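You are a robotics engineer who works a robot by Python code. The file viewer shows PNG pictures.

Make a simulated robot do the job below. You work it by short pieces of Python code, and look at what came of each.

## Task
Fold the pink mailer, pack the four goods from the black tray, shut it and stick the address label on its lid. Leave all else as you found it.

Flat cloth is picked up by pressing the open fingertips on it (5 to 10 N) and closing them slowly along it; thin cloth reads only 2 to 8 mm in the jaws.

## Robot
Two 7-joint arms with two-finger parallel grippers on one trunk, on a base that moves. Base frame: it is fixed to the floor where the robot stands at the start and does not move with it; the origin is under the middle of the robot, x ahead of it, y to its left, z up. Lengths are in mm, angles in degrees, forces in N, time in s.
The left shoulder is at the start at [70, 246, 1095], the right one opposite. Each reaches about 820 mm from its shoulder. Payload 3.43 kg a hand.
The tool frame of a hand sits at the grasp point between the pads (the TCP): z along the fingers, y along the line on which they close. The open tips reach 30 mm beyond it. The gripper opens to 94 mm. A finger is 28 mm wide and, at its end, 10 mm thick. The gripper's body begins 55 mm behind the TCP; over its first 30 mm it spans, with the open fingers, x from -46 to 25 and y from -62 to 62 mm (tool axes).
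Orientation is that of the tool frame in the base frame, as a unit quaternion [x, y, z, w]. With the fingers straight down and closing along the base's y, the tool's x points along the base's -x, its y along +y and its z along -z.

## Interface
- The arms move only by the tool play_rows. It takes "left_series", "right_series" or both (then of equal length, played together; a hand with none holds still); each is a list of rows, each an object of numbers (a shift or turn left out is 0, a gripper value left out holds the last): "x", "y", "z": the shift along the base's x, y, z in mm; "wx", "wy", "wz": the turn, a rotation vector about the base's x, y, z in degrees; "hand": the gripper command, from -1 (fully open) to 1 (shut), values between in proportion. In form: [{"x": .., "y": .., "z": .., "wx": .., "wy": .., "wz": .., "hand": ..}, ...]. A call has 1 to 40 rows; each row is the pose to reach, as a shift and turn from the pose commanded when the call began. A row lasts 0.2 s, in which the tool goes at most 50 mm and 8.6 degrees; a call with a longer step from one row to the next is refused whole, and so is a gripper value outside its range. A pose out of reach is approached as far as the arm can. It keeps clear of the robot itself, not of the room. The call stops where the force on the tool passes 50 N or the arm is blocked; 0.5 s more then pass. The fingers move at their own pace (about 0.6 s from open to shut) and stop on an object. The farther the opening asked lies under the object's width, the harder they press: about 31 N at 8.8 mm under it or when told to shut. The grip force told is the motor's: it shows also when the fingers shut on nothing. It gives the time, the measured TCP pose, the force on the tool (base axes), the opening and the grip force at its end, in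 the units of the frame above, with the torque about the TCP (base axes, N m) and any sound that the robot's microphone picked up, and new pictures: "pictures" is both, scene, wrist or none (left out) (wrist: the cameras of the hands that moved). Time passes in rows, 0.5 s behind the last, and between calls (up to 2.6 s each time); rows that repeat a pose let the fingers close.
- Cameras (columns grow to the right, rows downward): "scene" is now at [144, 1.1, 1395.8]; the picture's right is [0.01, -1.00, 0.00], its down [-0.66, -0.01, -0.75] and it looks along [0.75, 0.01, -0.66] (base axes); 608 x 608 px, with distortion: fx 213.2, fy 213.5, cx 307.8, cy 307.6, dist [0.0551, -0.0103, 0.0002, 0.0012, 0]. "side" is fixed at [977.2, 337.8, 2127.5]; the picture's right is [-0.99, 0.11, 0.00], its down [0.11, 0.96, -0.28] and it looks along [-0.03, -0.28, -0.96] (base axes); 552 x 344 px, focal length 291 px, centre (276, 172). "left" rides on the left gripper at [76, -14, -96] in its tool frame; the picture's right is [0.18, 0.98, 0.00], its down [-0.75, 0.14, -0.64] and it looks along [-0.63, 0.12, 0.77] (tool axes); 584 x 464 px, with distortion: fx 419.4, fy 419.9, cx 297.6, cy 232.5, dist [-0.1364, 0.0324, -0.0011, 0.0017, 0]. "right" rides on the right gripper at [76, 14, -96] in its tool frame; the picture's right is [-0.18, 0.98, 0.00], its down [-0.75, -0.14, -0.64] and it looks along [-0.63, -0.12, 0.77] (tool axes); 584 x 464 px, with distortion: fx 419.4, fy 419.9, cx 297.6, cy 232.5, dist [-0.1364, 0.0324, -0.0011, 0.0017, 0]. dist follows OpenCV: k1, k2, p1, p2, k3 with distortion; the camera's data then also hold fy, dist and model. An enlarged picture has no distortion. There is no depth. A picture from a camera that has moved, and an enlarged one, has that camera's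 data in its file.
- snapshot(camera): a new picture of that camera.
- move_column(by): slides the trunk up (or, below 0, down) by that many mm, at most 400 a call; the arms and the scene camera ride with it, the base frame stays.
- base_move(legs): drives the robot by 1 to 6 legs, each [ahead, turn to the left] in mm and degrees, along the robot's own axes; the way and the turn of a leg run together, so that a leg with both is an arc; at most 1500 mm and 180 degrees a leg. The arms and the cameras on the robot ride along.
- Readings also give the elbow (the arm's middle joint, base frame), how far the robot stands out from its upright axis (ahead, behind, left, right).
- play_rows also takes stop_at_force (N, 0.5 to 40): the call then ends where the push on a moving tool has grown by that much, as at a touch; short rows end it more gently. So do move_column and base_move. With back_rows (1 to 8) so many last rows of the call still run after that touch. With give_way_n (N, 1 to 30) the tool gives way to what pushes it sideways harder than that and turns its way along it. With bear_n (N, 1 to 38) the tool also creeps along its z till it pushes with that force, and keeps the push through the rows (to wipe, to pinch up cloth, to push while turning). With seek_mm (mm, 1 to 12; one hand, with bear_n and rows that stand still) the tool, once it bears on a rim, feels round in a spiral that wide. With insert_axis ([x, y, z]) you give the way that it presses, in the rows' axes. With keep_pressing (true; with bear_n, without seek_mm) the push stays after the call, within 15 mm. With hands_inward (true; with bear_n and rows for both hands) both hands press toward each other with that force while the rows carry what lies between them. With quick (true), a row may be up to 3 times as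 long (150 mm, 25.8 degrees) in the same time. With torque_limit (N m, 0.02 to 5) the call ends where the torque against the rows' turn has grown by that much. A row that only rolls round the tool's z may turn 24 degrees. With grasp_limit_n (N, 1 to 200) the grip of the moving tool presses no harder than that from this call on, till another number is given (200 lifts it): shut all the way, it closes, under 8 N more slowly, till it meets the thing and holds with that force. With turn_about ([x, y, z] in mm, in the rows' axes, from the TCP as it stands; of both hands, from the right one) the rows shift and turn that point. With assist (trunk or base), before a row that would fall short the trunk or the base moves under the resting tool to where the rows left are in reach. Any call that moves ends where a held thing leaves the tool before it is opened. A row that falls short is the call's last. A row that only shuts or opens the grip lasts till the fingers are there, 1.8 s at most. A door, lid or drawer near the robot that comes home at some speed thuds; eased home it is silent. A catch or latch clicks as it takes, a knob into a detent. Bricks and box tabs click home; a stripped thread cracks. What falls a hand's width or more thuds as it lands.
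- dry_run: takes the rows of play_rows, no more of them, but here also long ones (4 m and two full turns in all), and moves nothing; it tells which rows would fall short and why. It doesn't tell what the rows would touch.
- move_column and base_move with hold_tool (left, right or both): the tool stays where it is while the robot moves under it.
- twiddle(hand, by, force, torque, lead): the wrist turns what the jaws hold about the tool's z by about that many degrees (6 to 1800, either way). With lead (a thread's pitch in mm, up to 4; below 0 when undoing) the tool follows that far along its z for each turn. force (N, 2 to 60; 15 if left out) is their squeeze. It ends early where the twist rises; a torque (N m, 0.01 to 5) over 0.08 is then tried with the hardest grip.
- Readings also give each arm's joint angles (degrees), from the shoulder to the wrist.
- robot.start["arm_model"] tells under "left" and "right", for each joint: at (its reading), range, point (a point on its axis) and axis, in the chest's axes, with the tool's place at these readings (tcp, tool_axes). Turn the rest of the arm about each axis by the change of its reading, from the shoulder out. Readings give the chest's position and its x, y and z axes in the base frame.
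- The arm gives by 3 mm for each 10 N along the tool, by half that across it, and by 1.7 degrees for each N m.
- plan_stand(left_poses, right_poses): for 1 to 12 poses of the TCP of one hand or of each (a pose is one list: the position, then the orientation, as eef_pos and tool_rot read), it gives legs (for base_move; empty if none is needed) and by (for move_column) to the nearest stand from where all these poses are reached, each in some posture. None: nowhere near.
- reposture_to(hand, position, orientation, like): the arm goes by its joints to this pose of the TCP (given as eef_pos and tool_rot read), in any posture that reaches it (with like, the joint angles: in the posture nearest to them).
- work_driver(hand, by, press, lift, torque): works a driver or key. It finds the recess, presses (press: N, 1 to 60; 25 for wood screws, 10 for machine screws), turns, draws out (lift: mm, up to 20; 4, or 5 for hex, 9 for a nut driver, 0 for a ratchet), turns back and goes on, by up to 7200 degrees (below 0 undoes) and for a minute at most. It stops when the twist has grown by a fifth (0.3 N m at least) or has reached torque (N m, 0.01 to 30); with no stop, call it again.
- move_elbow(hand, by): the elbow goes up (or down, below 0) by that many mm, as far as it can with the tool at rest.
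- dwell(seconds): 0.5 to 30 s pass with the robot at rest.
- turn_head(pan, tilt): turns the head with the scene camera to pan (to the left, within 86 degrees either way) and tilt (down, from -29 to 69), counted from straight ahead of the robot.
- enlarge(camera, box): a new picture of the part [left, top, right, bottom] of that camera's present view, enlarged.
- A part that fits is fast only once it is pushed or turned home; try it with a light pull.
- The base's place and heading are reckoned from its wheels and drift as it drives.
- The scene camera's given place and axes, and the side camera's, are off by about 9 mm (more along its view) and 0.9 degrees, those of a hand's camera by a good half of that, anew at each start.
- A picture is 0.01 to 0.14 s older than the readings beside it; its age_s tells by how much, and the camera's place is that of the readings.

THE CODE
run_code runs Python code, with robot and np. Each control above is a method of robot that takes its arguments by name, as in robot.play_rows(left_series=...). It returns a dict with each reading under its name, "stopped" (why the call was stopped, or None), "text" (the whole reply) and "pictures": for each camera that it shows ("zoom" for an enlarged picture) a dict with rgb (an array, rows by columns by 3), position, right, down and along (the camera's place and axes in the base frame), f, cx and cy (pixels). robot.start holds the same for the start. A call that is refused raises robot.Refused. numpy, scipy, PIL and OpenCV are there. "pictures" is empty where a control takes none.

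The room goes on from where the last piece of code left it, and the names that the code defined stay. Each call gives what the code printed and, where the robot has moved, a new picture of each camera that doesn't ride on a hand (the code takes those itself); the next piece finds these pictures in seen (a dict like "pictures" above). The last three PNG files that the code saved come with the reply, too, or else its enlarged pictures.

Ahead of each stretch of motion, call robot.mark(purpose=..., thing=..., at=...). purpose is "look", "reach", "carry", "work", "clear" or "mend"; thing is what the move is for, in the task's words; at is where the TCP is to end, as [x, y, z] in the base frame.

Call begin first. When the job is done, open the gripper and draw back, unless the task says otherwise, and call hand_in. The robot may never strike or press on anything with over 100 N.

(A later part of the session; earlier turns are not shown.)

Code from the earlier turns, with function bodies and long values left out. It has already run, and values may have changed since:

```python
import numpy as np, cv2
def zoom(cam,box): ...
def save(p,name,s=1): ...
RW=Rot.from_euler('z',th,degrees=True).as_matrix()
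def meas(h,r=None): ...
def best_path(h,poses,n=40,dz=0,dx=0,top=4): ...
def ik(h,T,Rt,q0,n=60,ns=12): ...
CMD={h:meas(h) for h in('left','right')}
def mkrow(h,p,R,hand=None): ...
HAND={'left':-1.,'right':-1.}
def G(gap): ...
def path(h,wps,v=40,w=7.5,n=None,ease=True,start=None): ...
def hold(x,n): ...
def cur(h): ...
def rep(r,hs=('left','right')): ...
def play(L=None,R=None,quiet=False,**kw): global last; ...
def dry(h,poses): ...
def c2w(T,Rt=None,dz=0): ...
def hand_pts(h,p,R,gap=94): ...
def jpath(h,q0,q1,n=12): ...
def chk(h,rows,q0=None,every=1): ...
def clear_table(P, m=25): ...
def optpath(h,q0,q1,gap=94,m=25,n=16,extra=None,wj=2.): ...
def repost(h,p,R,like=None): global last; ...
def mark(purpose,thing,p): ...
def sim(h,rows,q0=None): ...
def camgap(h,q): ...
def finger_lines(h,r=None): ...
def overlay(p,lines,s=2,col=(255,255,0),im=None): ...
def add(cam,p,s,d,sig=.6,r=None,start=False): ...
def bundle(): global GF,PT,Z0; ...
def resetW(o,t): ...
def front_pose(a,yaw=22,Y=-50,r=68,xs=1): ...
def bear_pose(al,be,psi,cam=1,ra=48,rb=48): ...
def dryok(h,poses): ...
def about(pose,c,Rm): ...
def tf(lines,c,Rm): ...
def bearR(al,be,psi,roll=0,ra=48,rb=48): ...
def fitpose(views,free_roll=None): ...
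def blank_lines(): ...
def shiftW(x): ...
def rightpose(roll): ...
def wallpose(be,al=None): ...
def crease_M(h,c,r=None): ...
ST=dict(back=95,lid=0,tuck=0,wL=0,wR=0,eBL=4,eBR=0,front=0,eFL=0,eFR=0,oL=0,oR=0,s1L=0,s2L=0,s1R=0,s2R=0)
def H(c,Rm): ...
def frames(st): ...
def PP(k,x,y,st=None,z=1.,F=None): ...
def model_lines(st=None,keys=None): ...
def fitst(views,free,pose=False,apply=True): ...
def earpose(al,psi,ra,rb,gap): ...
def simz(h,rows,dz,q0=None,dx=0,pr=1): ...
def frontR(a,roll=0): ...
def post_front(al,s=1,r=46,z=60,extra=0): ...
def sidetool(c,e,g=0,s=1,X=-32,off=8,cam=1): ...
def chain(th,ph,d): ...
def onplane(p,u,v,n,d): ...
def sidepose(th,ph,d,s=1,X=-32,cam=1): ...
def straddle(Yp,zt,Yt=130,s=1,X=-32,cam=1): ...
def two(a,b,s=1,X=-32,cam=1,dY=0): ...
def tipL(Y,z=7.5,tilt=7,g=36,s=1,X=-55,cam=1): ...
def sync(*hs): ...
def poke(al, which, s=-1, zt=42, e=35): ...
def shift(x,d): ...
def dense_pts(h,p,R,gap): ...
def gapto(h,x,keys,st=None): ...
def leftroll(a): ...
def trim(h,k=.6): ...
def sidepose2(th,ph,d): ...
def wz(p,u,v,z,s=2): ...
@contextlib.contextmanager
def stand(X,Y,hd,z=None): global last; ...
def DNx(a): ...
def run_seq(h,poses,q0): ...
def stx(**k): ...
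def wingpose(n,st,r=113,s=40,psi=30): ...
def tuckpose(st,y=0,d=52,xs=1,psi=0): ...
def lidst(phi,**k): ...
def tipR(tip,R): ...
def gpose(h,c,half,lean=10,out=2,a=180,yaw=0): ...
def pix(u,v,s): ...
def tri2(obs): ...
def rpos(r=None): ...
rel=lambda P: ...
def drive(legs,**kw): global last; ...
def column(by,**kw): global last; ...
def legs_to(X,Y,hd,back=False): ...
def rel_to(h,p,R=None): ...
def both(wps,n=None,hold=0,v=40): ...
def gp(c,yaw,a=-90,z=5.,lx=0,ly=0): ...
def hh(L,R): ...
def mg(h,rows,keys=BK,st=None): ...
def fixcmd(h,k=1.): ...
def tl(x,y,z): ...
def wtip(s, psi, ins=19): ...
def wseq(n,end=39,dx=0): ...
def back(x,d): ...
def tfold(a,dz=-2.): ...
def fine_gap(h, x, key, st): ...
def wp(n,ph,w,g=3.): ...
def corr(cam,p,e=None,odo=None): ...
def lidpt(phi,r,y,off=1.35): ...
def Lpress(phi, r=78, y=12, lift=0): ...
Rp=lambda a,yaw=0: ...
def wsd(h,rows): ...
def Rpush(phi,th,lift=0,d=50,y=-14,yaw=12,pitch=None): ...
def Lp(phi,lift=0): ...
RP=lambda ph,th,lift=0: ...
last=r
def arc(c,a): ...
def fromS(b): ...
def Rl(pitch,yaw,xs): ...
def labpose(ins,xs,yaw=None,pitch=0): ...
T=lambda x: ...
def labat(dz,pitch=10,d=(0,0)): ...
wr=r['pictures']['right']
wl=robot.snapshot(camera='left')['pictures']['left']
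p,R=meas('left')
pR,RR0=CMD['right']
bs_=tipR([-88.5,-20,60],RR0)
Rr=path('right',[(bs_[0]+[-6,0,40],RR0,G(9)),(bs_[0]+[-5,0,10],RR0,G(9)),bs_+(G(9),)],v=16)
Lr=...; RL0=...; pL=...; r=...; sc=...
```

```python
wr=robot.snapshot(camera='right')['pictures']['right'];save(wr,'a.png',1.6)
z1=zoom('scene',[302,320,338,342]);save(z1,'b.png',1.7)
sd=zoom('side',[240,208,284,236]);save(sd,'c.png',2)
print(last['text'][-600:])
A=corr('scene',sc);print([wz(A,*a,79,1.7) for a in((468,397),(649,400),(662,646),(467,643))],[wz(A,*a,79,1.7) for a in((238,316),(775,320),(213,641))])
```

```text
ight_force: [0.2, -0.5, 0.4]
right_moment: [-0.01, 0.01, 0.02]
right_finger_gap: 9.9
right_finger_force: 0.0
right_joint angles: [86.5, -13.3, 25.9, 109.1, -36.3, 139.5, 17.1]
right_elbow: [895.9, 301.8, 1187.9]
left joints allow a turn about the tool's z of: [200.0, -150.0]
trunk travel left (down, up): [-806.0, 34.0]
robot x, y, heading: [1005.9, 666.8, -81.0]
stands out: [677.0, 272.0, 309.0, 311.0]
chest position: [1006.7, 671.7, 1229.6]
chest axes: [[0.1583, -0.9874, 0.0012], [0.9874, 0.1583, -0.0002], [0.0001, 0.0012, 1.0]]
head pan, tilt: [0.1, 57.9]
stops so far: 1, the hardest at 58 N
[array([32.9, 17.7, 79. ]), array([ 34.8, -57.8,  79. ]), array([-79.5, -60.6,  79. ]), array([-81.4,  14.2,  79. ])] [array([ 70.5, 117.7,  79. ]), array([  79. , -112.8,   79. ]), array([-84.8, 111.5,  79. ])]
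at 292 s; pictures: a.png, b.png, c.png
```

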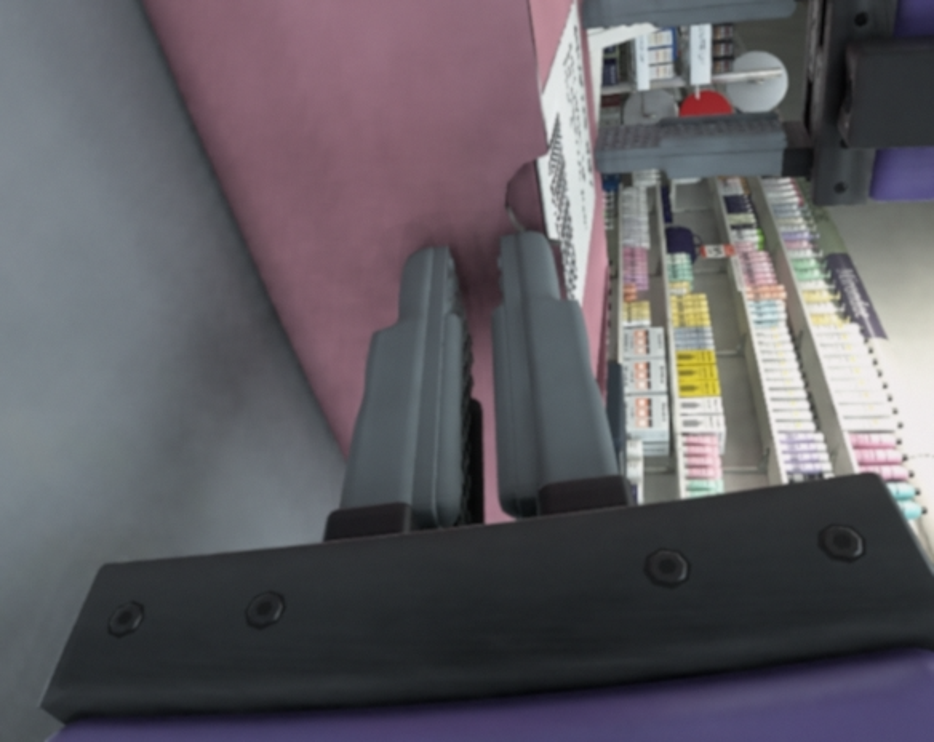

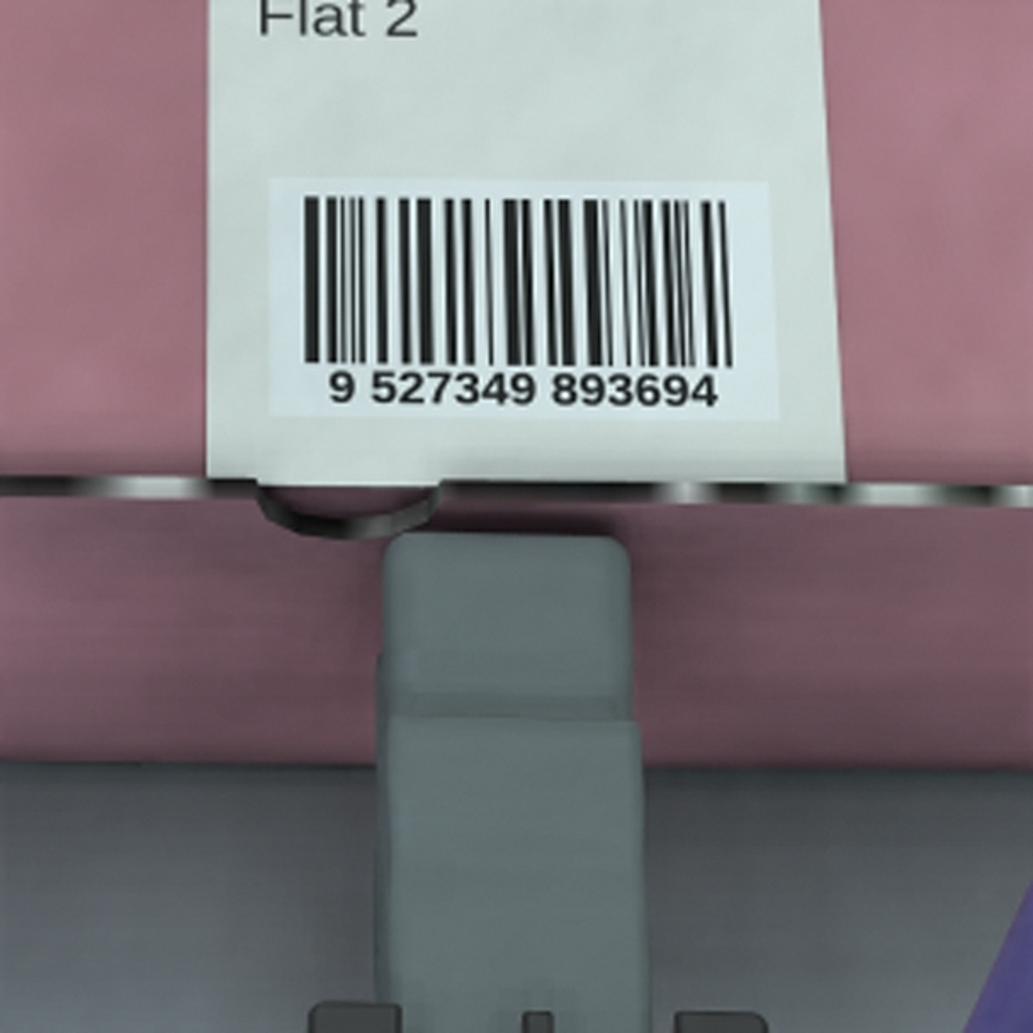

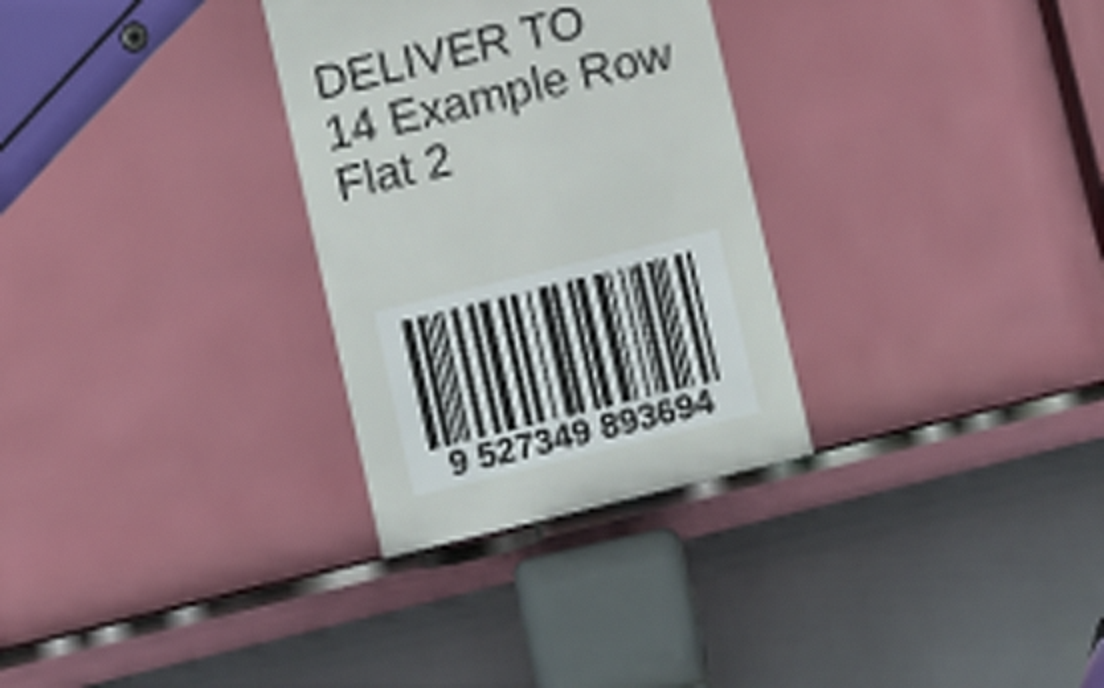

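```python
fixcmd('left',.5);pL,RL0=CMD['left'];g=G(46)
Lr=path('left',[(pL+[-2,0,8],RL0,g),(np.array([5,-21.5,119.]),RL0,g),(np.array([-8,-21.5,113.]),RL0,g)],v=20)
mark('mend','address label',Lr[-1][0]);r=play(L=Lr)
pL,RL0=CMD['left']
Lr=[(pL,RL0,g)]*4+[(pL+[d,0,0],RL0,g) for d in(5,13,20,23)]
mark('mend','address label',Lr[-1][0]);r=play(L=Lr,bear_n=5,pictures='wrist');save(r['pictures']['left'],'a.png',1.4)
sc=zoom('scene',[255,255,375,375]);save(sc,'b.png',1.7)
```

```text
t=293.4 stop=None
 left p [ -7.8 -21.8 108.6] dp [ 0.2 -0.3 -4.4] dw [-0.1 -0.1 -0.1] F [ 2.4 -0.3  4. ] M [0.01, -0.05, 0.04] gap 45.7 gf 0.0 q [88, 2, 70, 72, 67, 81, 46]
 right p [-116.7  -21.3   65.3] dp [ 1.4 -0.9  0.1] dw [ 0.   0.2 -0.1] F [-0.4 -0.3  0.6] M [-0.01, 0.0, 0.02] gap 9.9 gf 0.0 q [86, -13, 26, 109, -36, 140, 17]
 left joints allow a turn about the tool's z of: [220.0, -130.0]
 stops so far: 1, the hardest at 58 N
t=295.5 stop=None
 left p [ 12.5 -21.6 107.5] dp [0. 0. 0.] dw [0. 0. 0.] F [-2.5 -0.2  3.2] M [-0.03, 0.09, 0.01] gap 46.0 gf 0.1 q [87, 0, 70, 65, 69, 82, 41]
 right p [-117.2  -21.2   65.4] dp [ 0.9 -0.9  0.2] dw [ 0.   0.2 -0.1] F [0.6 0.5 0.8] M [-0.0, -0.02, 0.05] gap 9.9 gf 0.1 q [86, -13, 26, 109, -36, 140, 17]
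 left joints allow a turn about the tool's z of: [210.0, -140.0]
 stops so far: 1, the hardest at 58 N
at 295 s; pictures: scene, side, a.png, b.png
```

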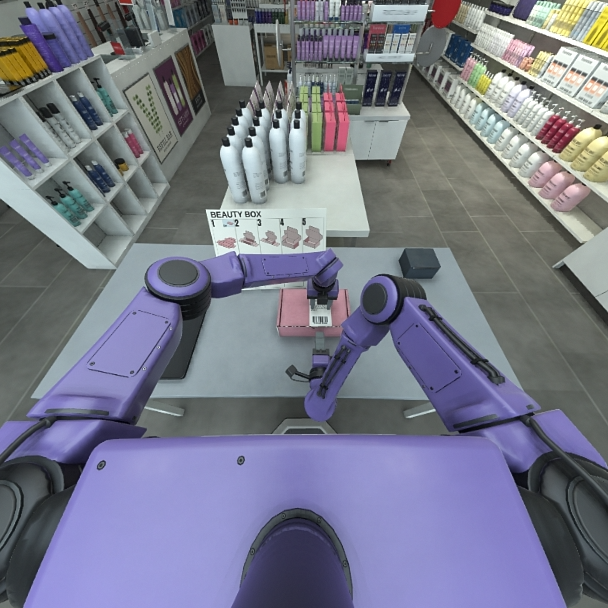

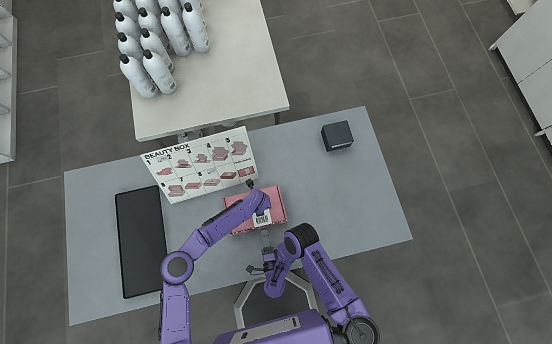

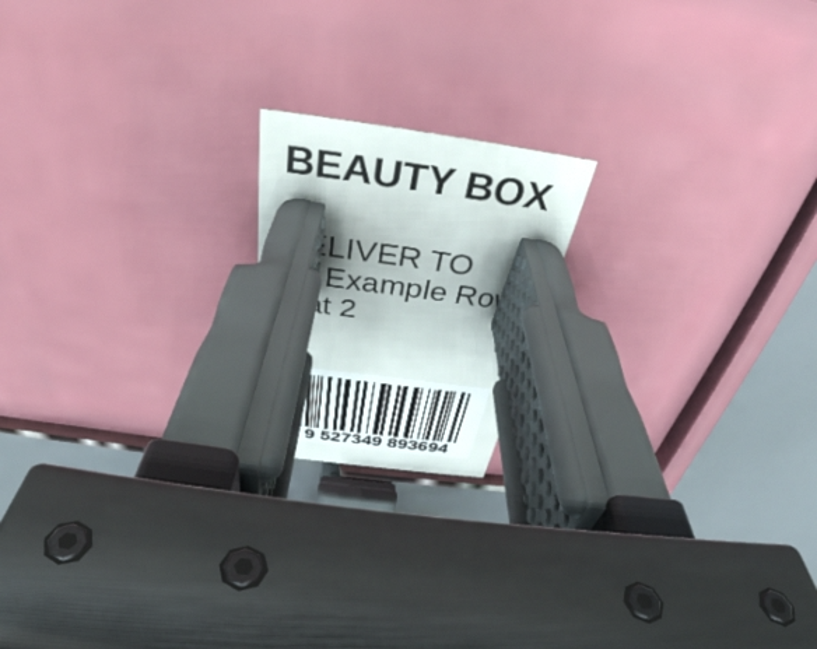

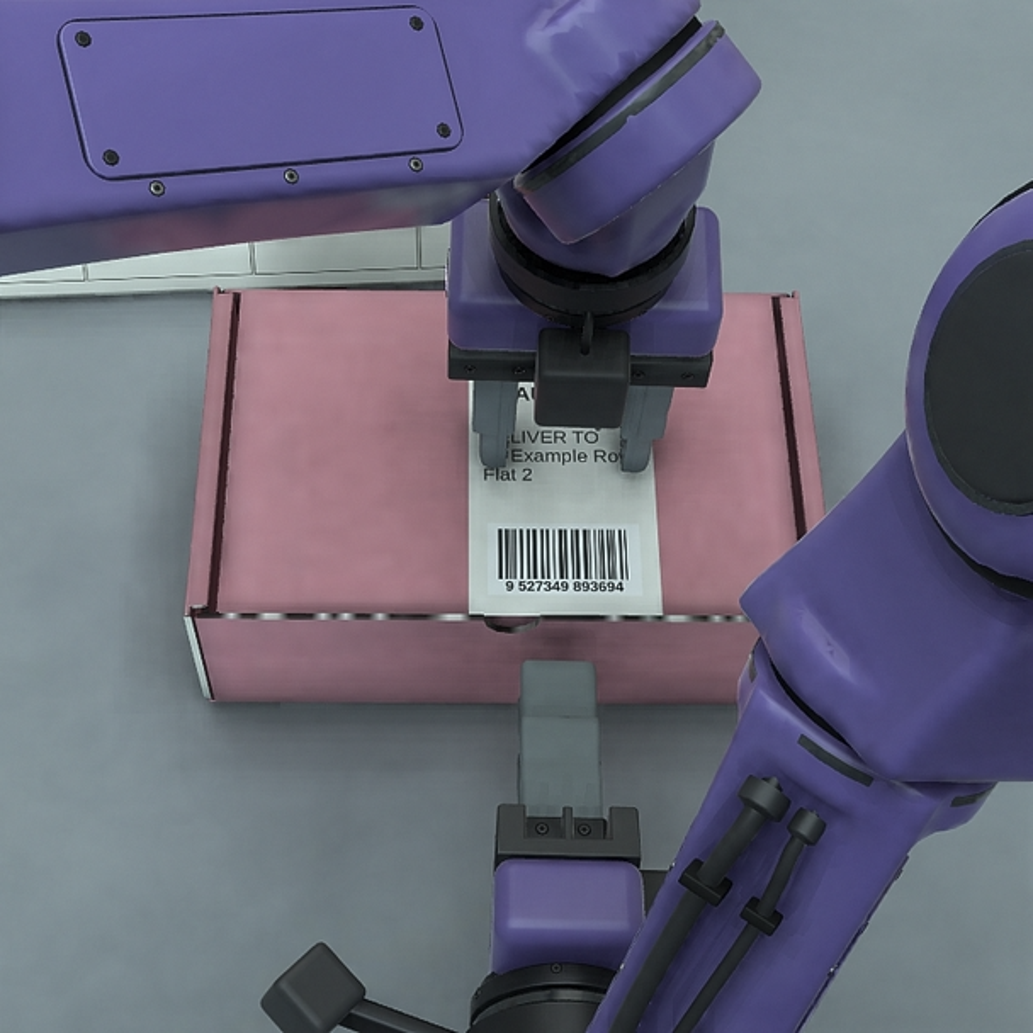

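```python
V=[('scene',sc,1.7,[(('oL',80,203),(215,290)),(('oR',80,-203),(798,293)),(('front',-80,122),(213,701)),(('lid',156.5,114.5),(241,291)),(('lid',156.5,-114.5),(772,295)),(('oL',-80,203),(185,616))])]
x=fitst(V,[],pose=True,apply=True);ST['front']=91
A=corr('scene',sc);L_=corr('left',r['pictures']['left'])
print('label',[wz(L_,*a,78.5,1.4) for a in((261,109),(597,161),(484,477))],[wz(A,*a,78.5,1.7) for a in((469,613),(663,615))],'lid front',wz(A,300,613,78,1.7))
pR,RR0=CMD['right'];Rh=Rl(30,4,1);print(Rh[:,1])
hold=(np.array([-50,-90,80.5])-Rh@np.array([0,-8,29]),Rh,1)
Rr=path('right',[(pR+[-2,-14,28],Rl(15,1,1),G(4)),(hold[0]+[-22,14,20],Rl(26,3,1),1),(hold[0]+[-2,0,7],Rh,1),hold],v=22)
print([min(fine_gap('right',q,k,ST) for k in('lid','front','oR'))[0] for q in Rr],dryok('right',Rr),hh([CMD['left']+(G(46),)],Rr),meas('left')[0])
```

```text
{} [10.2  0.4  1.9] res [ 1.1 -1.6 -1.9  0.2  0.9  0.3  0.5  0.6 -1.3  1.5  0.6 -0.2]
label [array([36.1, 14.9, 78.5]), array([ 36.3, -60.5,  78.5]), array([-73.5, -59.6,  78.5])] [array([-77.6,  15.9,  78.5]), array([-77.7, -59.3,  78.5])] lid front [-78.   81.4  78. ]
[0.5 0.  0.9]
[np.float64(18.7), np.float64(22.7), np.float64(22.4), np.float64(18.8), np.float64(20.2), np.float64(19.0), np.float64(6.8), np.float64(-0.6)] (True, 'every row is in reach') 32 [  1.6 -22.  107.5]
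at 295 s; pictures: scene, side
```

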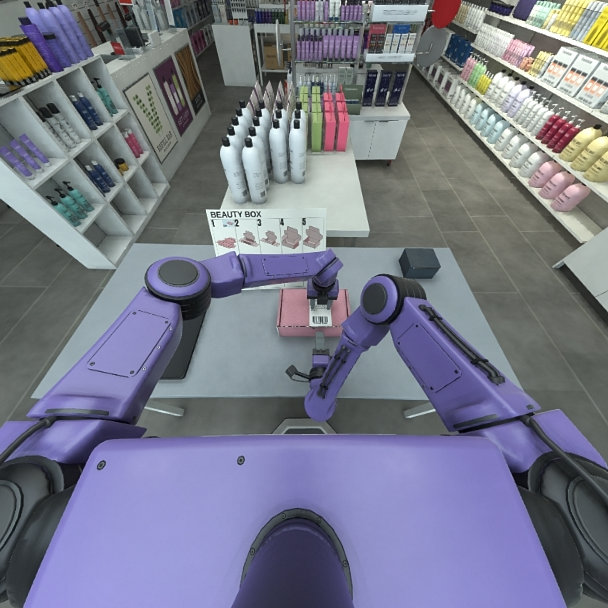

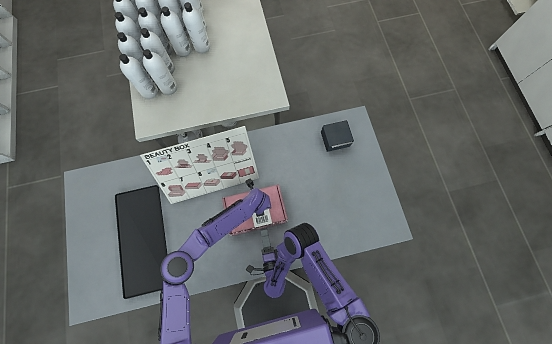

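```python
Rr[-1]=(hold[0]+[0,0,1.5],Rh,1)
mark('mend','pink mailer',hold[0]);r=play(R=Rr)
ax=(RW@np.array([0,0,-1.])).tolist()
r=play(R=[CMD['right']+(1,)]*7,bear_n=16,keep_pressing=True,insert_axis=ax)
pL,RL0=meas('left');CMD['left']=(pL,RL0);g=G(46)
Lr=[(pL,RL0,g)]*5+[(pL+[d,0,0],RL0,g) for d in(6,17,23)]
mark('mend','address label',Lr[-1][0]);r=play(L=Lr,bear_n=14,pictures='wrist');wl=r['pictures']['left'];save(wl,'a.png',1.4)
sc=zoom('scene',[255,255,375,375]);save(sc,'b.png',1.7)
```

```text
t=297.6 stop=None
 left p [  2.  -22.  107.5] dp [0.4 0.  0. ] dw [ 0.1 -0.2  0. ] F [-2.3  0.1  1.9] M [0.08, 0.1, 0.02] gap 46.0 gf 0.1 q [88, 0, 70, 66, 69, 82, 41]
 right p [-68.7 -89.3 103.9] dp [2.3 2.1 0.5] dw [0.2 0.1 0.1] F [ 0.5  0.2 -0.8] M [0.02, -0.0, 0.01] gap 0.2 gf 24.2 q [103, 23, 32, 126, -23, 92, 22]
 right joints allow a turn about the tool's z of: [230.0, -110.0]
 stops so far: 1, the hardest at 58 N
t=299.4 stop=None
 left p [  1.6 -21.9 107.6] dp [0.  0.1 0.1] dw [-0.  -0.5 -0. ] F [0.5 0.2 3.1] M [0.04, 0.03, 0.0] gap 46.0 gf 0.0 q [88, 0, 70, 66, 69, 82, 41]
 right p [-70.1 -89.3  96.7] dp [0. 0. 0.] dw [0. 0. 0.] F [ 0.  -1.9 16.5] M [-0.07, -0.31, -0.03] gap 0.2 gf 23.9 q [102, 22, 32, 125, -25, 93, 22]
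 right joints allow a turn about the tool's z of: [230.0, -110.0]
 stops so far: 1, the hardest at 58 N
t=301.5 stop=None
 left p [ 19.9 -23.3 109.2] dp [0. 0. 0.] dw [0. 0. 0.] F [-7.2  1.5 12.1] M [0.07, 0.34, 0.04] gap 46.0 gf 0.1 q [87, -4, 70, 57, 71, 83, 34]
 right p [-68.  -90.2  98.1] dp [ 2.1 -0.8  1.4] dw [ 0.  -0.5 -0.1] F [ 4.9 -2.5 15.3] M [0.0, -0.46, -0.03] gap 0.2 gf 24.1 q [101, 22, 32, 124, -25, 93, 23]
 left joints allow a turn about the tool's z of: [200.0, -140.0]
 stops so far: 1, the hardest at 58 N
at 301 s; pictures: scene, side, a.png, b.png
```

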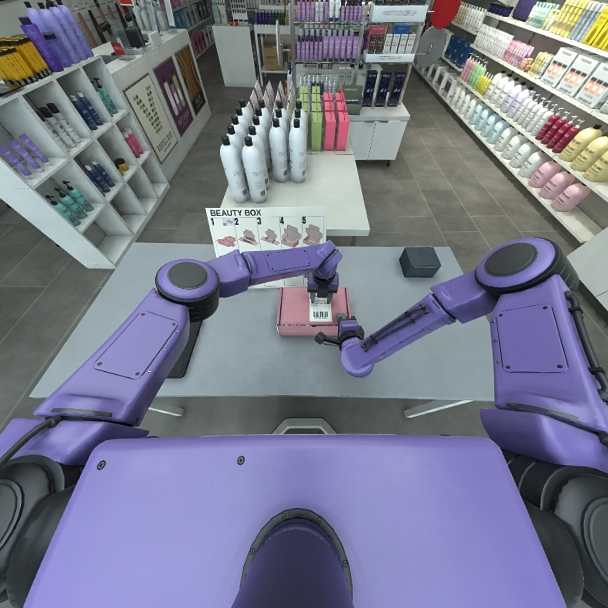

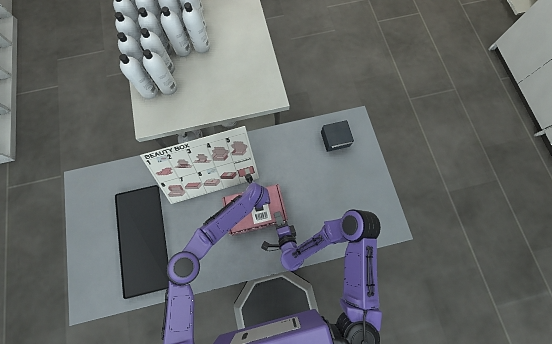

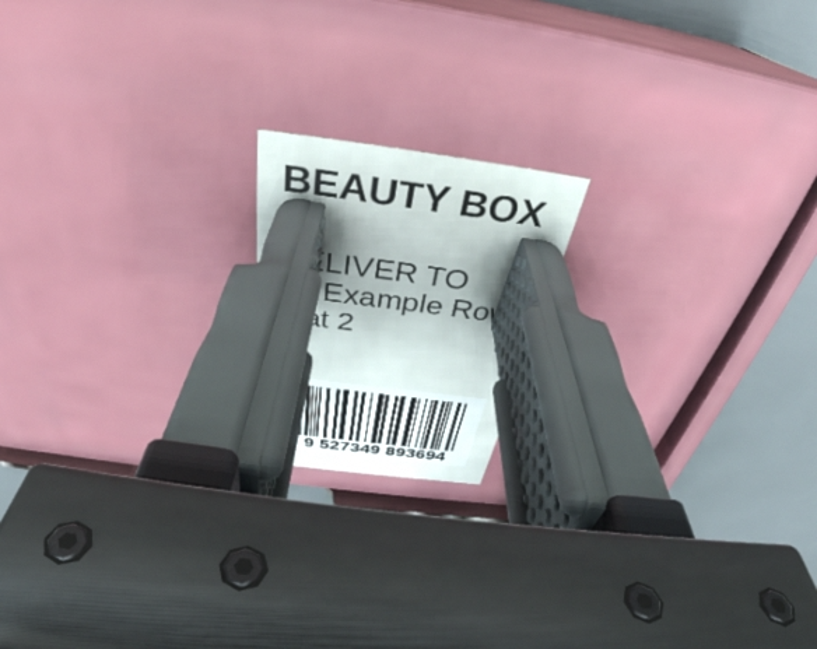

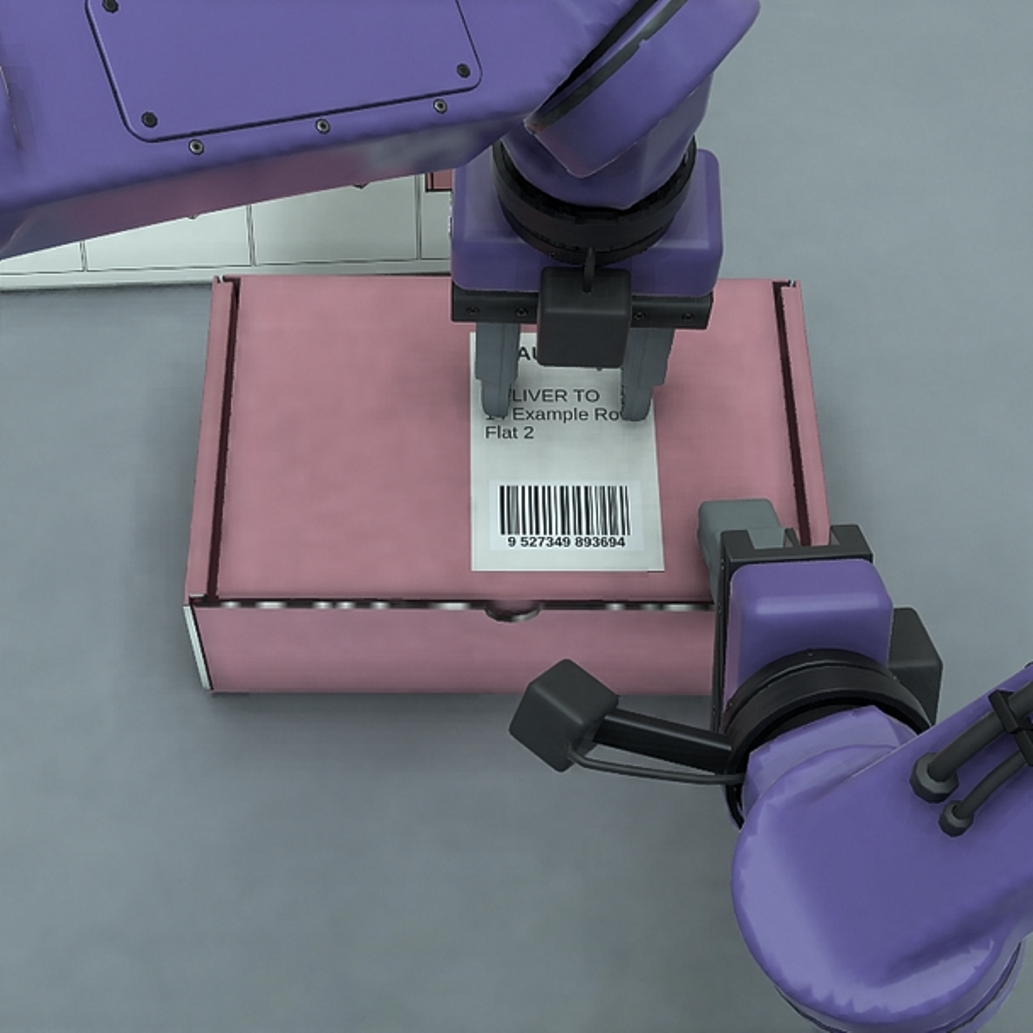

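```python
def labrel(sc,lab,lid,s=1.7):
    A=corr('scene',sc);Lb=np.array([wz(A,*a,78.5,s) for a in lab]);Ld=np.array([wz(A,*a,79,s) for a in lid])
    ey=Ld[0]-Ld[1];ey[2]=0;ey/=np.linalg.norm(ey);ex=np.array([ey[1],-ey[0],0]);o=Ld.mean(0)
    q=np.array([[(p-o)@ex,(p-o)@ey] for p in Lb]);print('near corners from hinge middle',q,'centre X from lid middle %.1f, Y %.1f, yaw %.1f'%(q[:,0].mean()+56.8+77.5,q[:,1].mean(),np.degrees(np.arctan2(q[1,0]-q[0,0],q[0,1]-q[1,1]))));return q
labrel(sc,((472,570),(664,571)),((241,278),(774,281)))
pL,RL0=CMD['left'];g=G(46)
Lr=[(pL,RL0,g)]*5+[(pL+[d,0,0],RL0,g) for d in(3,8,11)]
mark('mend','address label',Lr[-1][0]);r=play(L=Lr,bear_n=7,pictures='wrist');wl=r['pictures']['left'];save(wl,'a.png',1.4)
sc=zoom('scene',[255,255,375,375]);save(sc,'b.png',1.7)
```

```text
near corners from hinge middle [[-143.3   16.4]
 [-143.4  -58.6]] centre X from lid middle -9.0, Y -21.1, yaw -0.1
t=303.6 stop=None
 left p [ 32.1 -22.8 108.1] dp [0. 0. 0.] dw [0. 0. 0.] F [-4.3  0.2  5.9] M [0.02, 0.17, 0.06] gap 46.1 gf 0.0 q [86, -5, 70, 53, 72, 84, 32]
 right p [-67.9 -90.1  98. ] dp [ 2.2 -0.7  1.3] dw [-0.1 -0.4 -0.2] F [ 3.4 -1.  16.7] M [-0.05, -0.45, -0.04] gap 0.2 gf 24.0 q [101, 22, 32, 124, -25, 93, 23]
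 left joints allow a turn about the tool's z of: [200.0, -140.0]
 stops so far: 1, the hardest at 58 N
at 304 s; pictures: scene, side, a.png, b.png
```

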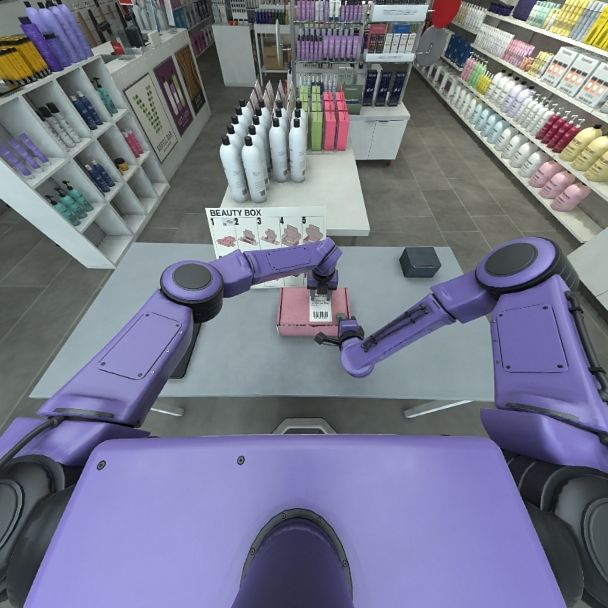

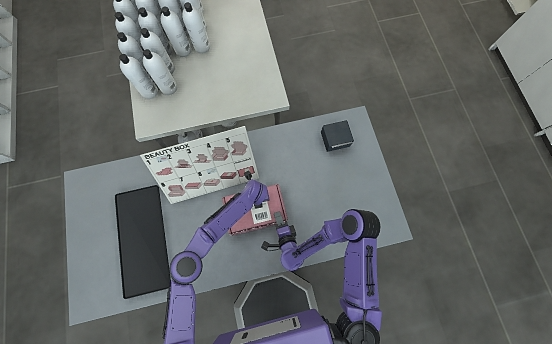

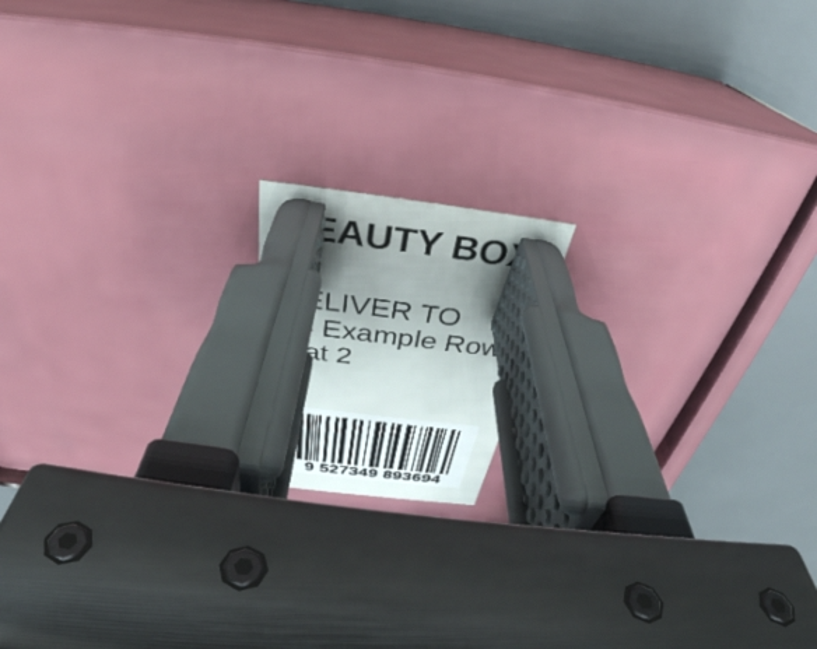

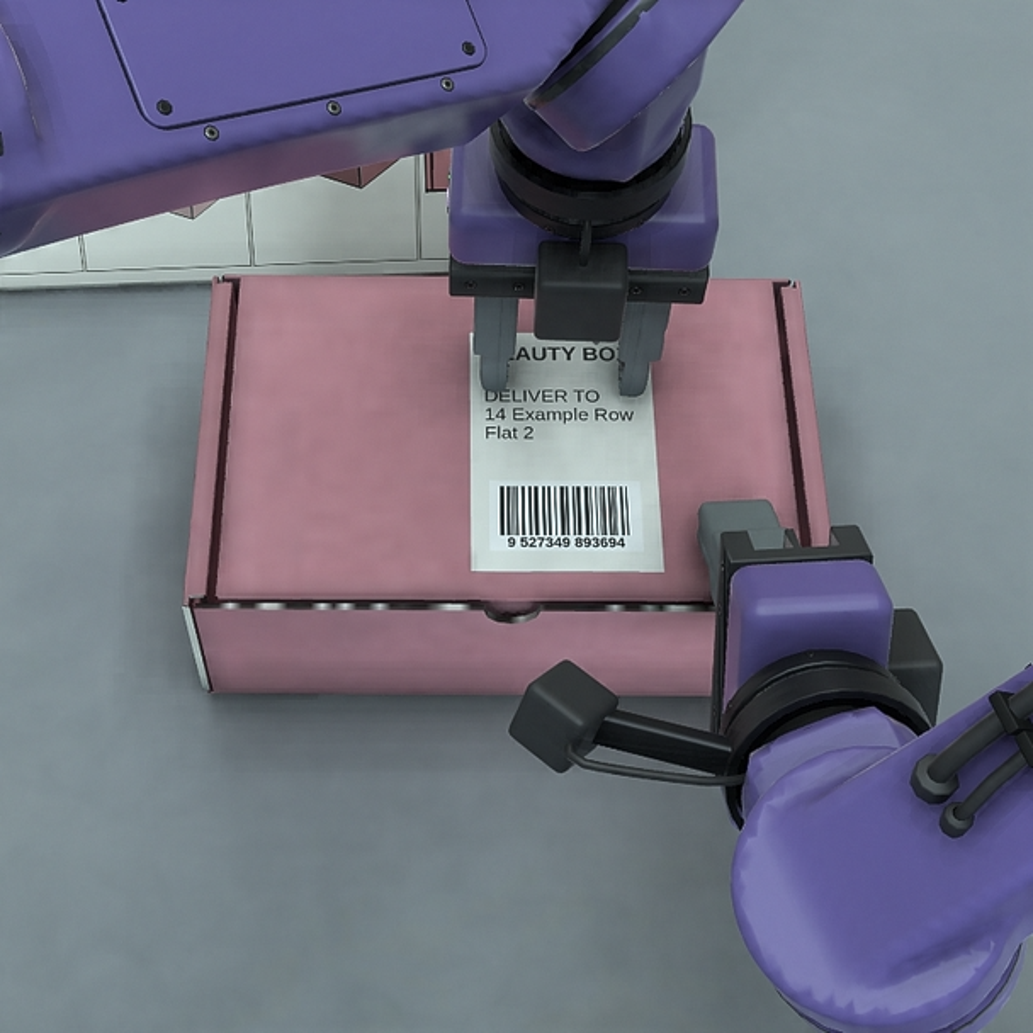

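```python
pL,RL0=CMD['left'];g=G(46)
Lr=[(pL,RL0,g)]*6+[(pL+[d,0.4*d/12,0],RL0,g) for d in(4,10,12)]
mark('mend','address label',Lr[-1][0]);r=play(L=Lr,bear_n=15,pictures='wrist');wl=r['pictures']['left'];save(wl,'a.png',1.4)
sc=zoom('scene',[255,255,375,375]);save(sc,'b.png',1.7)
```

```text
t=305.8 stop=None
 left p [ 43.  -22.  109.3] dp [0. 0. 0.] dw [0. 0. 0.] F [-8.1  0.6 13.4] M [0.04, 0.43, 0.02] gap 46.1 gf 0.2 q [85, -7, 70, 47, 73, 84, 28]
 right p [-66.6 -89.2  97.7] dp [3.6 0.2 1. ] dw [ 0.  -0.8 -0.1] F [ 8.3 -0.8 17.4] M [-0.03, -0.54, -0.06] gap 0.2 gf 23.8 q [101, 22, 32, 124, -25, 93, 23]
 left joints allow a turn about the tool's z of: [200.0, -150.0]
 stops so far: 1, the hardest at 58 N
at 306 s; pictures: scene, side, a.png, b.png
```

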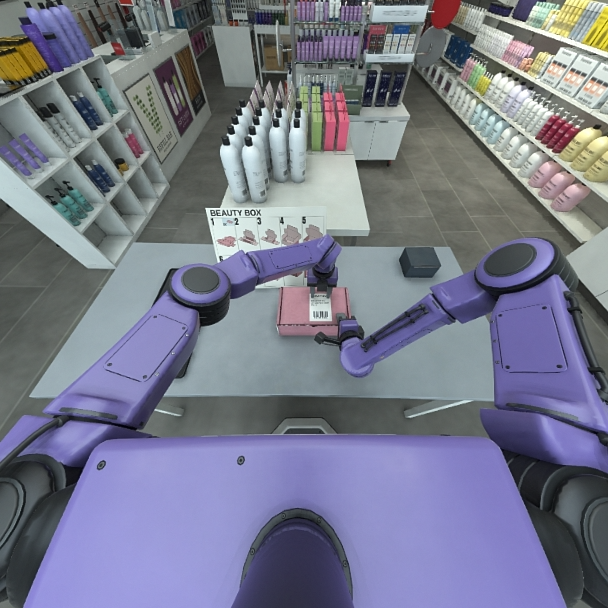

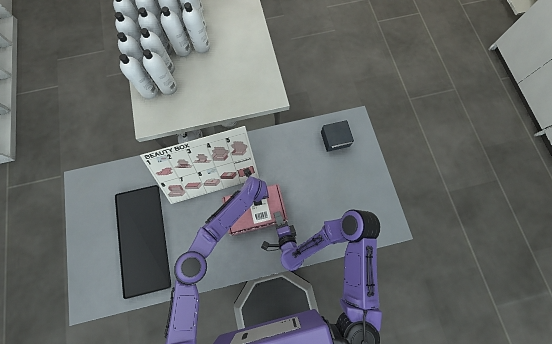

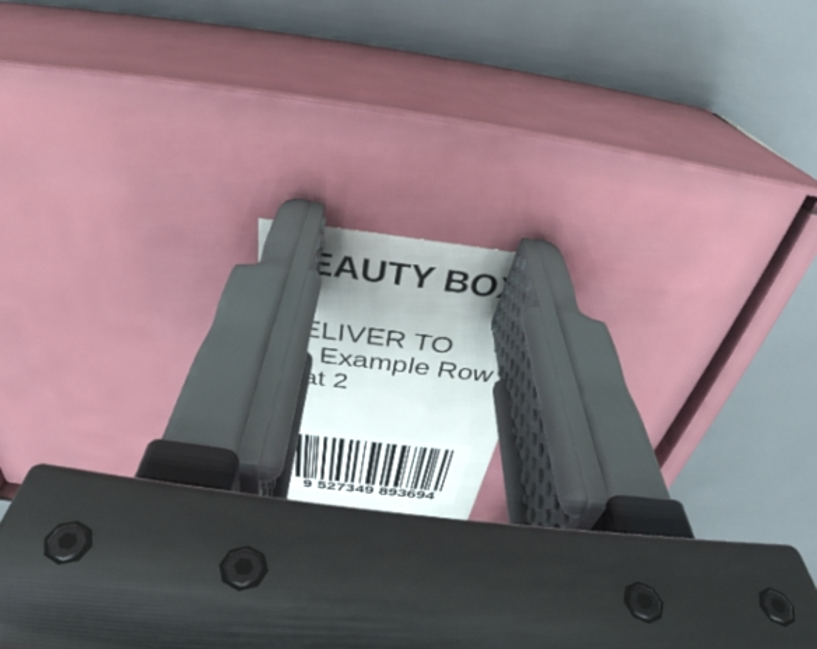

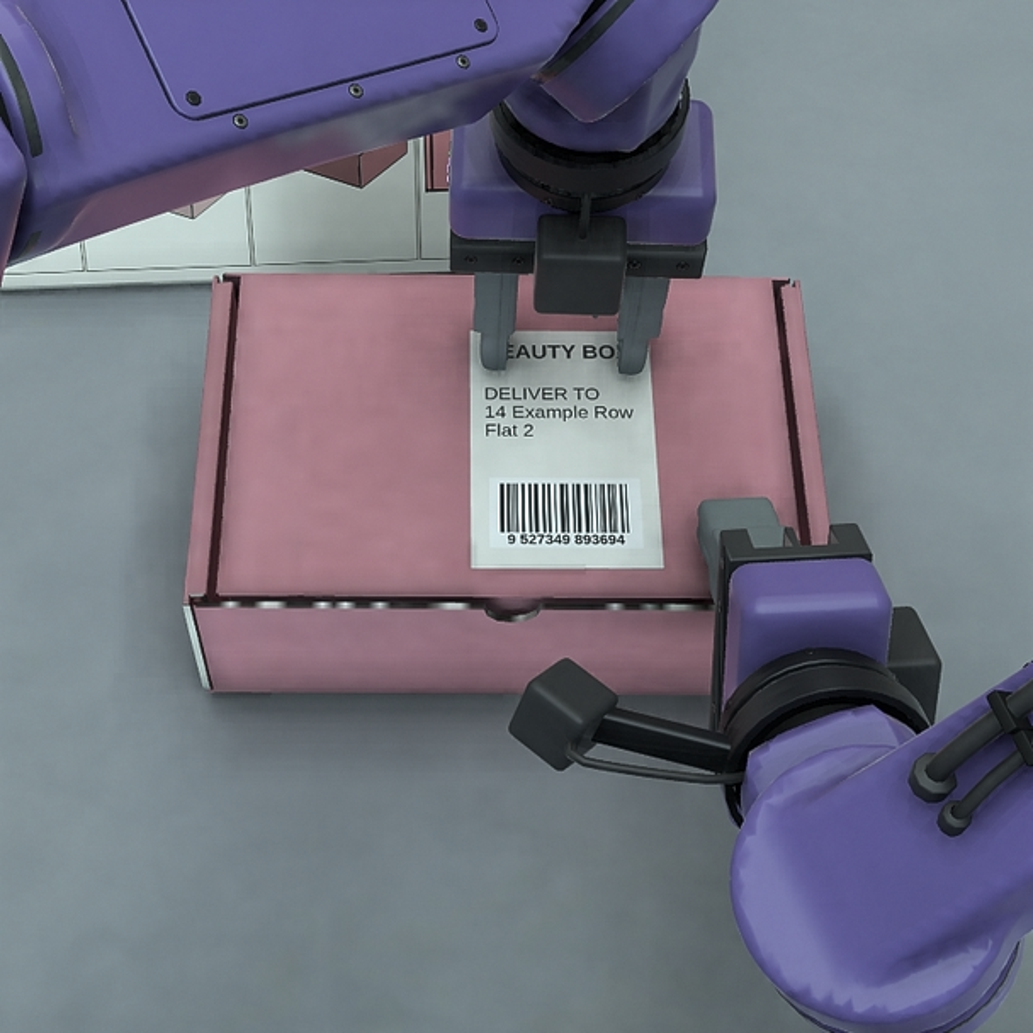

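```python
print(CMD, HAND)
zoom('scene',[255,255,375,375])
zoom('side',[200,175,310,260])
```

```text
{'left': (array([ 43. , -22. , 109.3]), array([[ 1. , -0. ,  0.1],
       [-0. , -1. , -0. ],
       [ 0.1, -0. , -1. ]])), 'right': (array([-70.1, -89.3,  96.7]), array([[-0.1,  0.5,  0.9],
       [ 1. ,  0. ,  0.1],
       [ 0. ,  0.9, -0.5]]))} {'left': 0.021276595744680882, 'right': 1}
at 306 s; pictures: 464_zoom.png, 465_zoom.png
```

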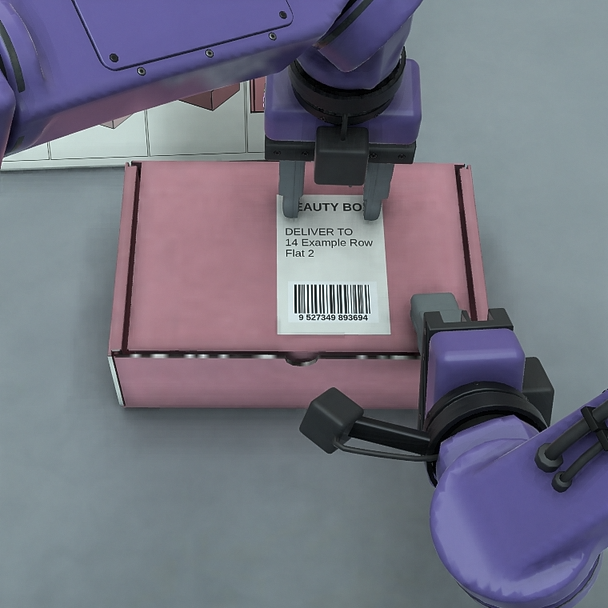

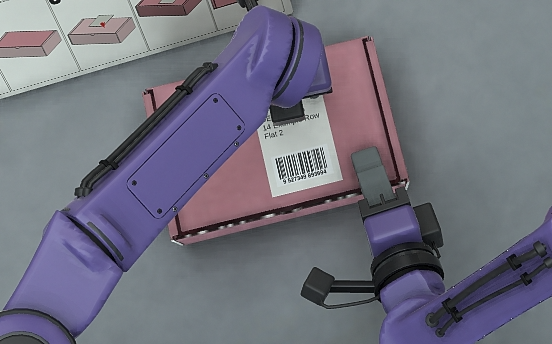

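```python
pL,RL=CMD['left'];pR,RR_=CMD['right']
gL=HAND['left']
for X in (5,-35):
    rows=[(np.array([X,-22,109.]),RL,gL)]
    print(X,hh(rows,[(pR,RR_,1)]),wsd('left',rows),dryok('left',rows)[0])
print(last['text'][:1500])
```

```text
5 35 [564] True
-35 15 [532] True
clock: 305.8
left_eef_pos: [1038.8, 94.2, 910.3]
left_tool_rot: [0.748, -0.663, 0.023, 0.02]
left_force: [-0.6, 8.1, 13.4]
left_moment: [0.43, 0.03, 0.02]
left_finger_gap: 46.1
left_finger_force: 0.2
left_joint angles: [85.4, -7.3, 70.5, 46.9, 72.7, 84.4, 27.7]
left_elbow: [1239.9, 352.2, 1190.0]
right_eef_pos: [955.8, 192.3, 898.7]
right_tool_rot: [0.854, 0.094, 0.057, 0.509]
right_force: [0.5, -8.3, 17.4]
right_still pressing with: 16
right_moment: [-0.54, -0.05, -0.06]
right_finger_gap: 0.2
right_finger_force: 23.8
right_joint angles: [101.1, 21.8, 31.5, 124.2, -25.1, 93.3, 22.7]
right_elbow: [723.8, 274.4, 1252.0]
left joints allow a turn about the tool's z of: [200.0, -150.0]
trunk travel left (down, up): [-806.0, 34.0]
robot x, y, heading: [1005.9, 666.8, -81.0]
stands out: [672.0, 272.0, 309.0, 411.0]
chest position: [1007.0, 674.1, 1221.9]
chest axes: [[0.1581, -0.9874, 0.0033], [0.9874, 0.1581, -0.0001], [-0.0004, 0.0033, 1.0]]
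head pan, tilt: [0.1, 57.9]
stops so far: 1, the hardest at 58 N
at 306 s; pictures: scene, side
```

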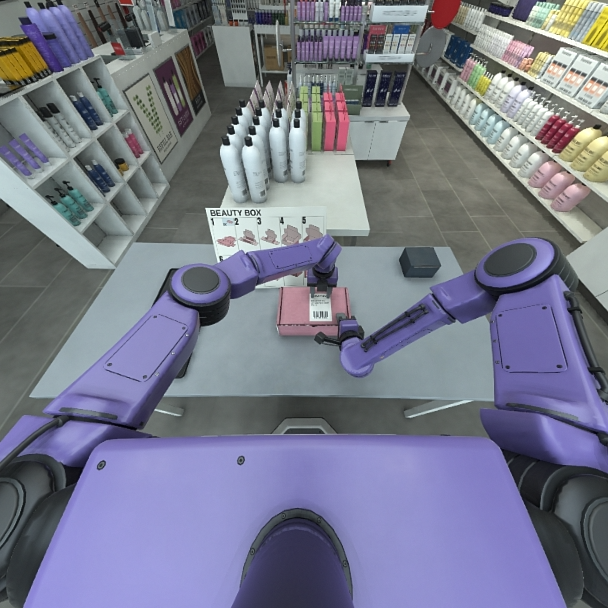

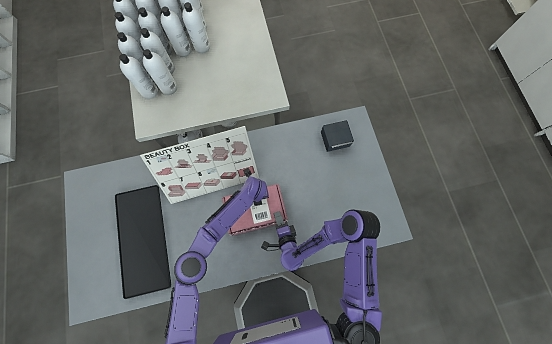

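```python
pL,RL=meas('left');pR,RR_=meas('right')
CMD['left']=(pL,RL);CMD['right']=(pR,RR_)
Rd=DNx(0) if callable(DNx) else DNx
print(np.round(Rd,2),np.round(RL,2))
Rdn=np.array([[1,0,0],[0,-1,0],[0,0,-1.]])
L=[(pL+[-.5,0,2],RL,gL),(pL+[-1,0,6],RL,gL),(pL+[-2,0,12],RL,gL)]
L+=path('left',[((10,-22,127),Rdn,gL),((-32,-22,122),Rdn,gL),((-36,-22,113),Rdn,gL)],v=16,start=L[-1])
R=[(pR+[0,0,2],RR_,1),(pR+[0,0,7],RR_,1),(pR+[-1,-2,16],RR_,1)]
R+=path('right',[(pR+[-10,-45,45],RR_,.4),((-105,-250,170),RR_,-1)],v=32,start=R[-1])
print(len(L),len(R),hh(L,R),dryok('left',L)[0],dryok('right',R)[0],wsd('right',R))
```

```text
[[ 1.  0.  0.]
 [ 0. -1.  0.]
 [ 0.  0. -1.]] [[ 1.  -0.   0.1]
 [-0.  -1.  -0. ]
 [ 0.1 -0.  -1. ]]
10 10 59 True True [344, 340, 333, 322, 301, 285, 271, 261, 255, 255]
at 306 s; pictures: scene, side
```

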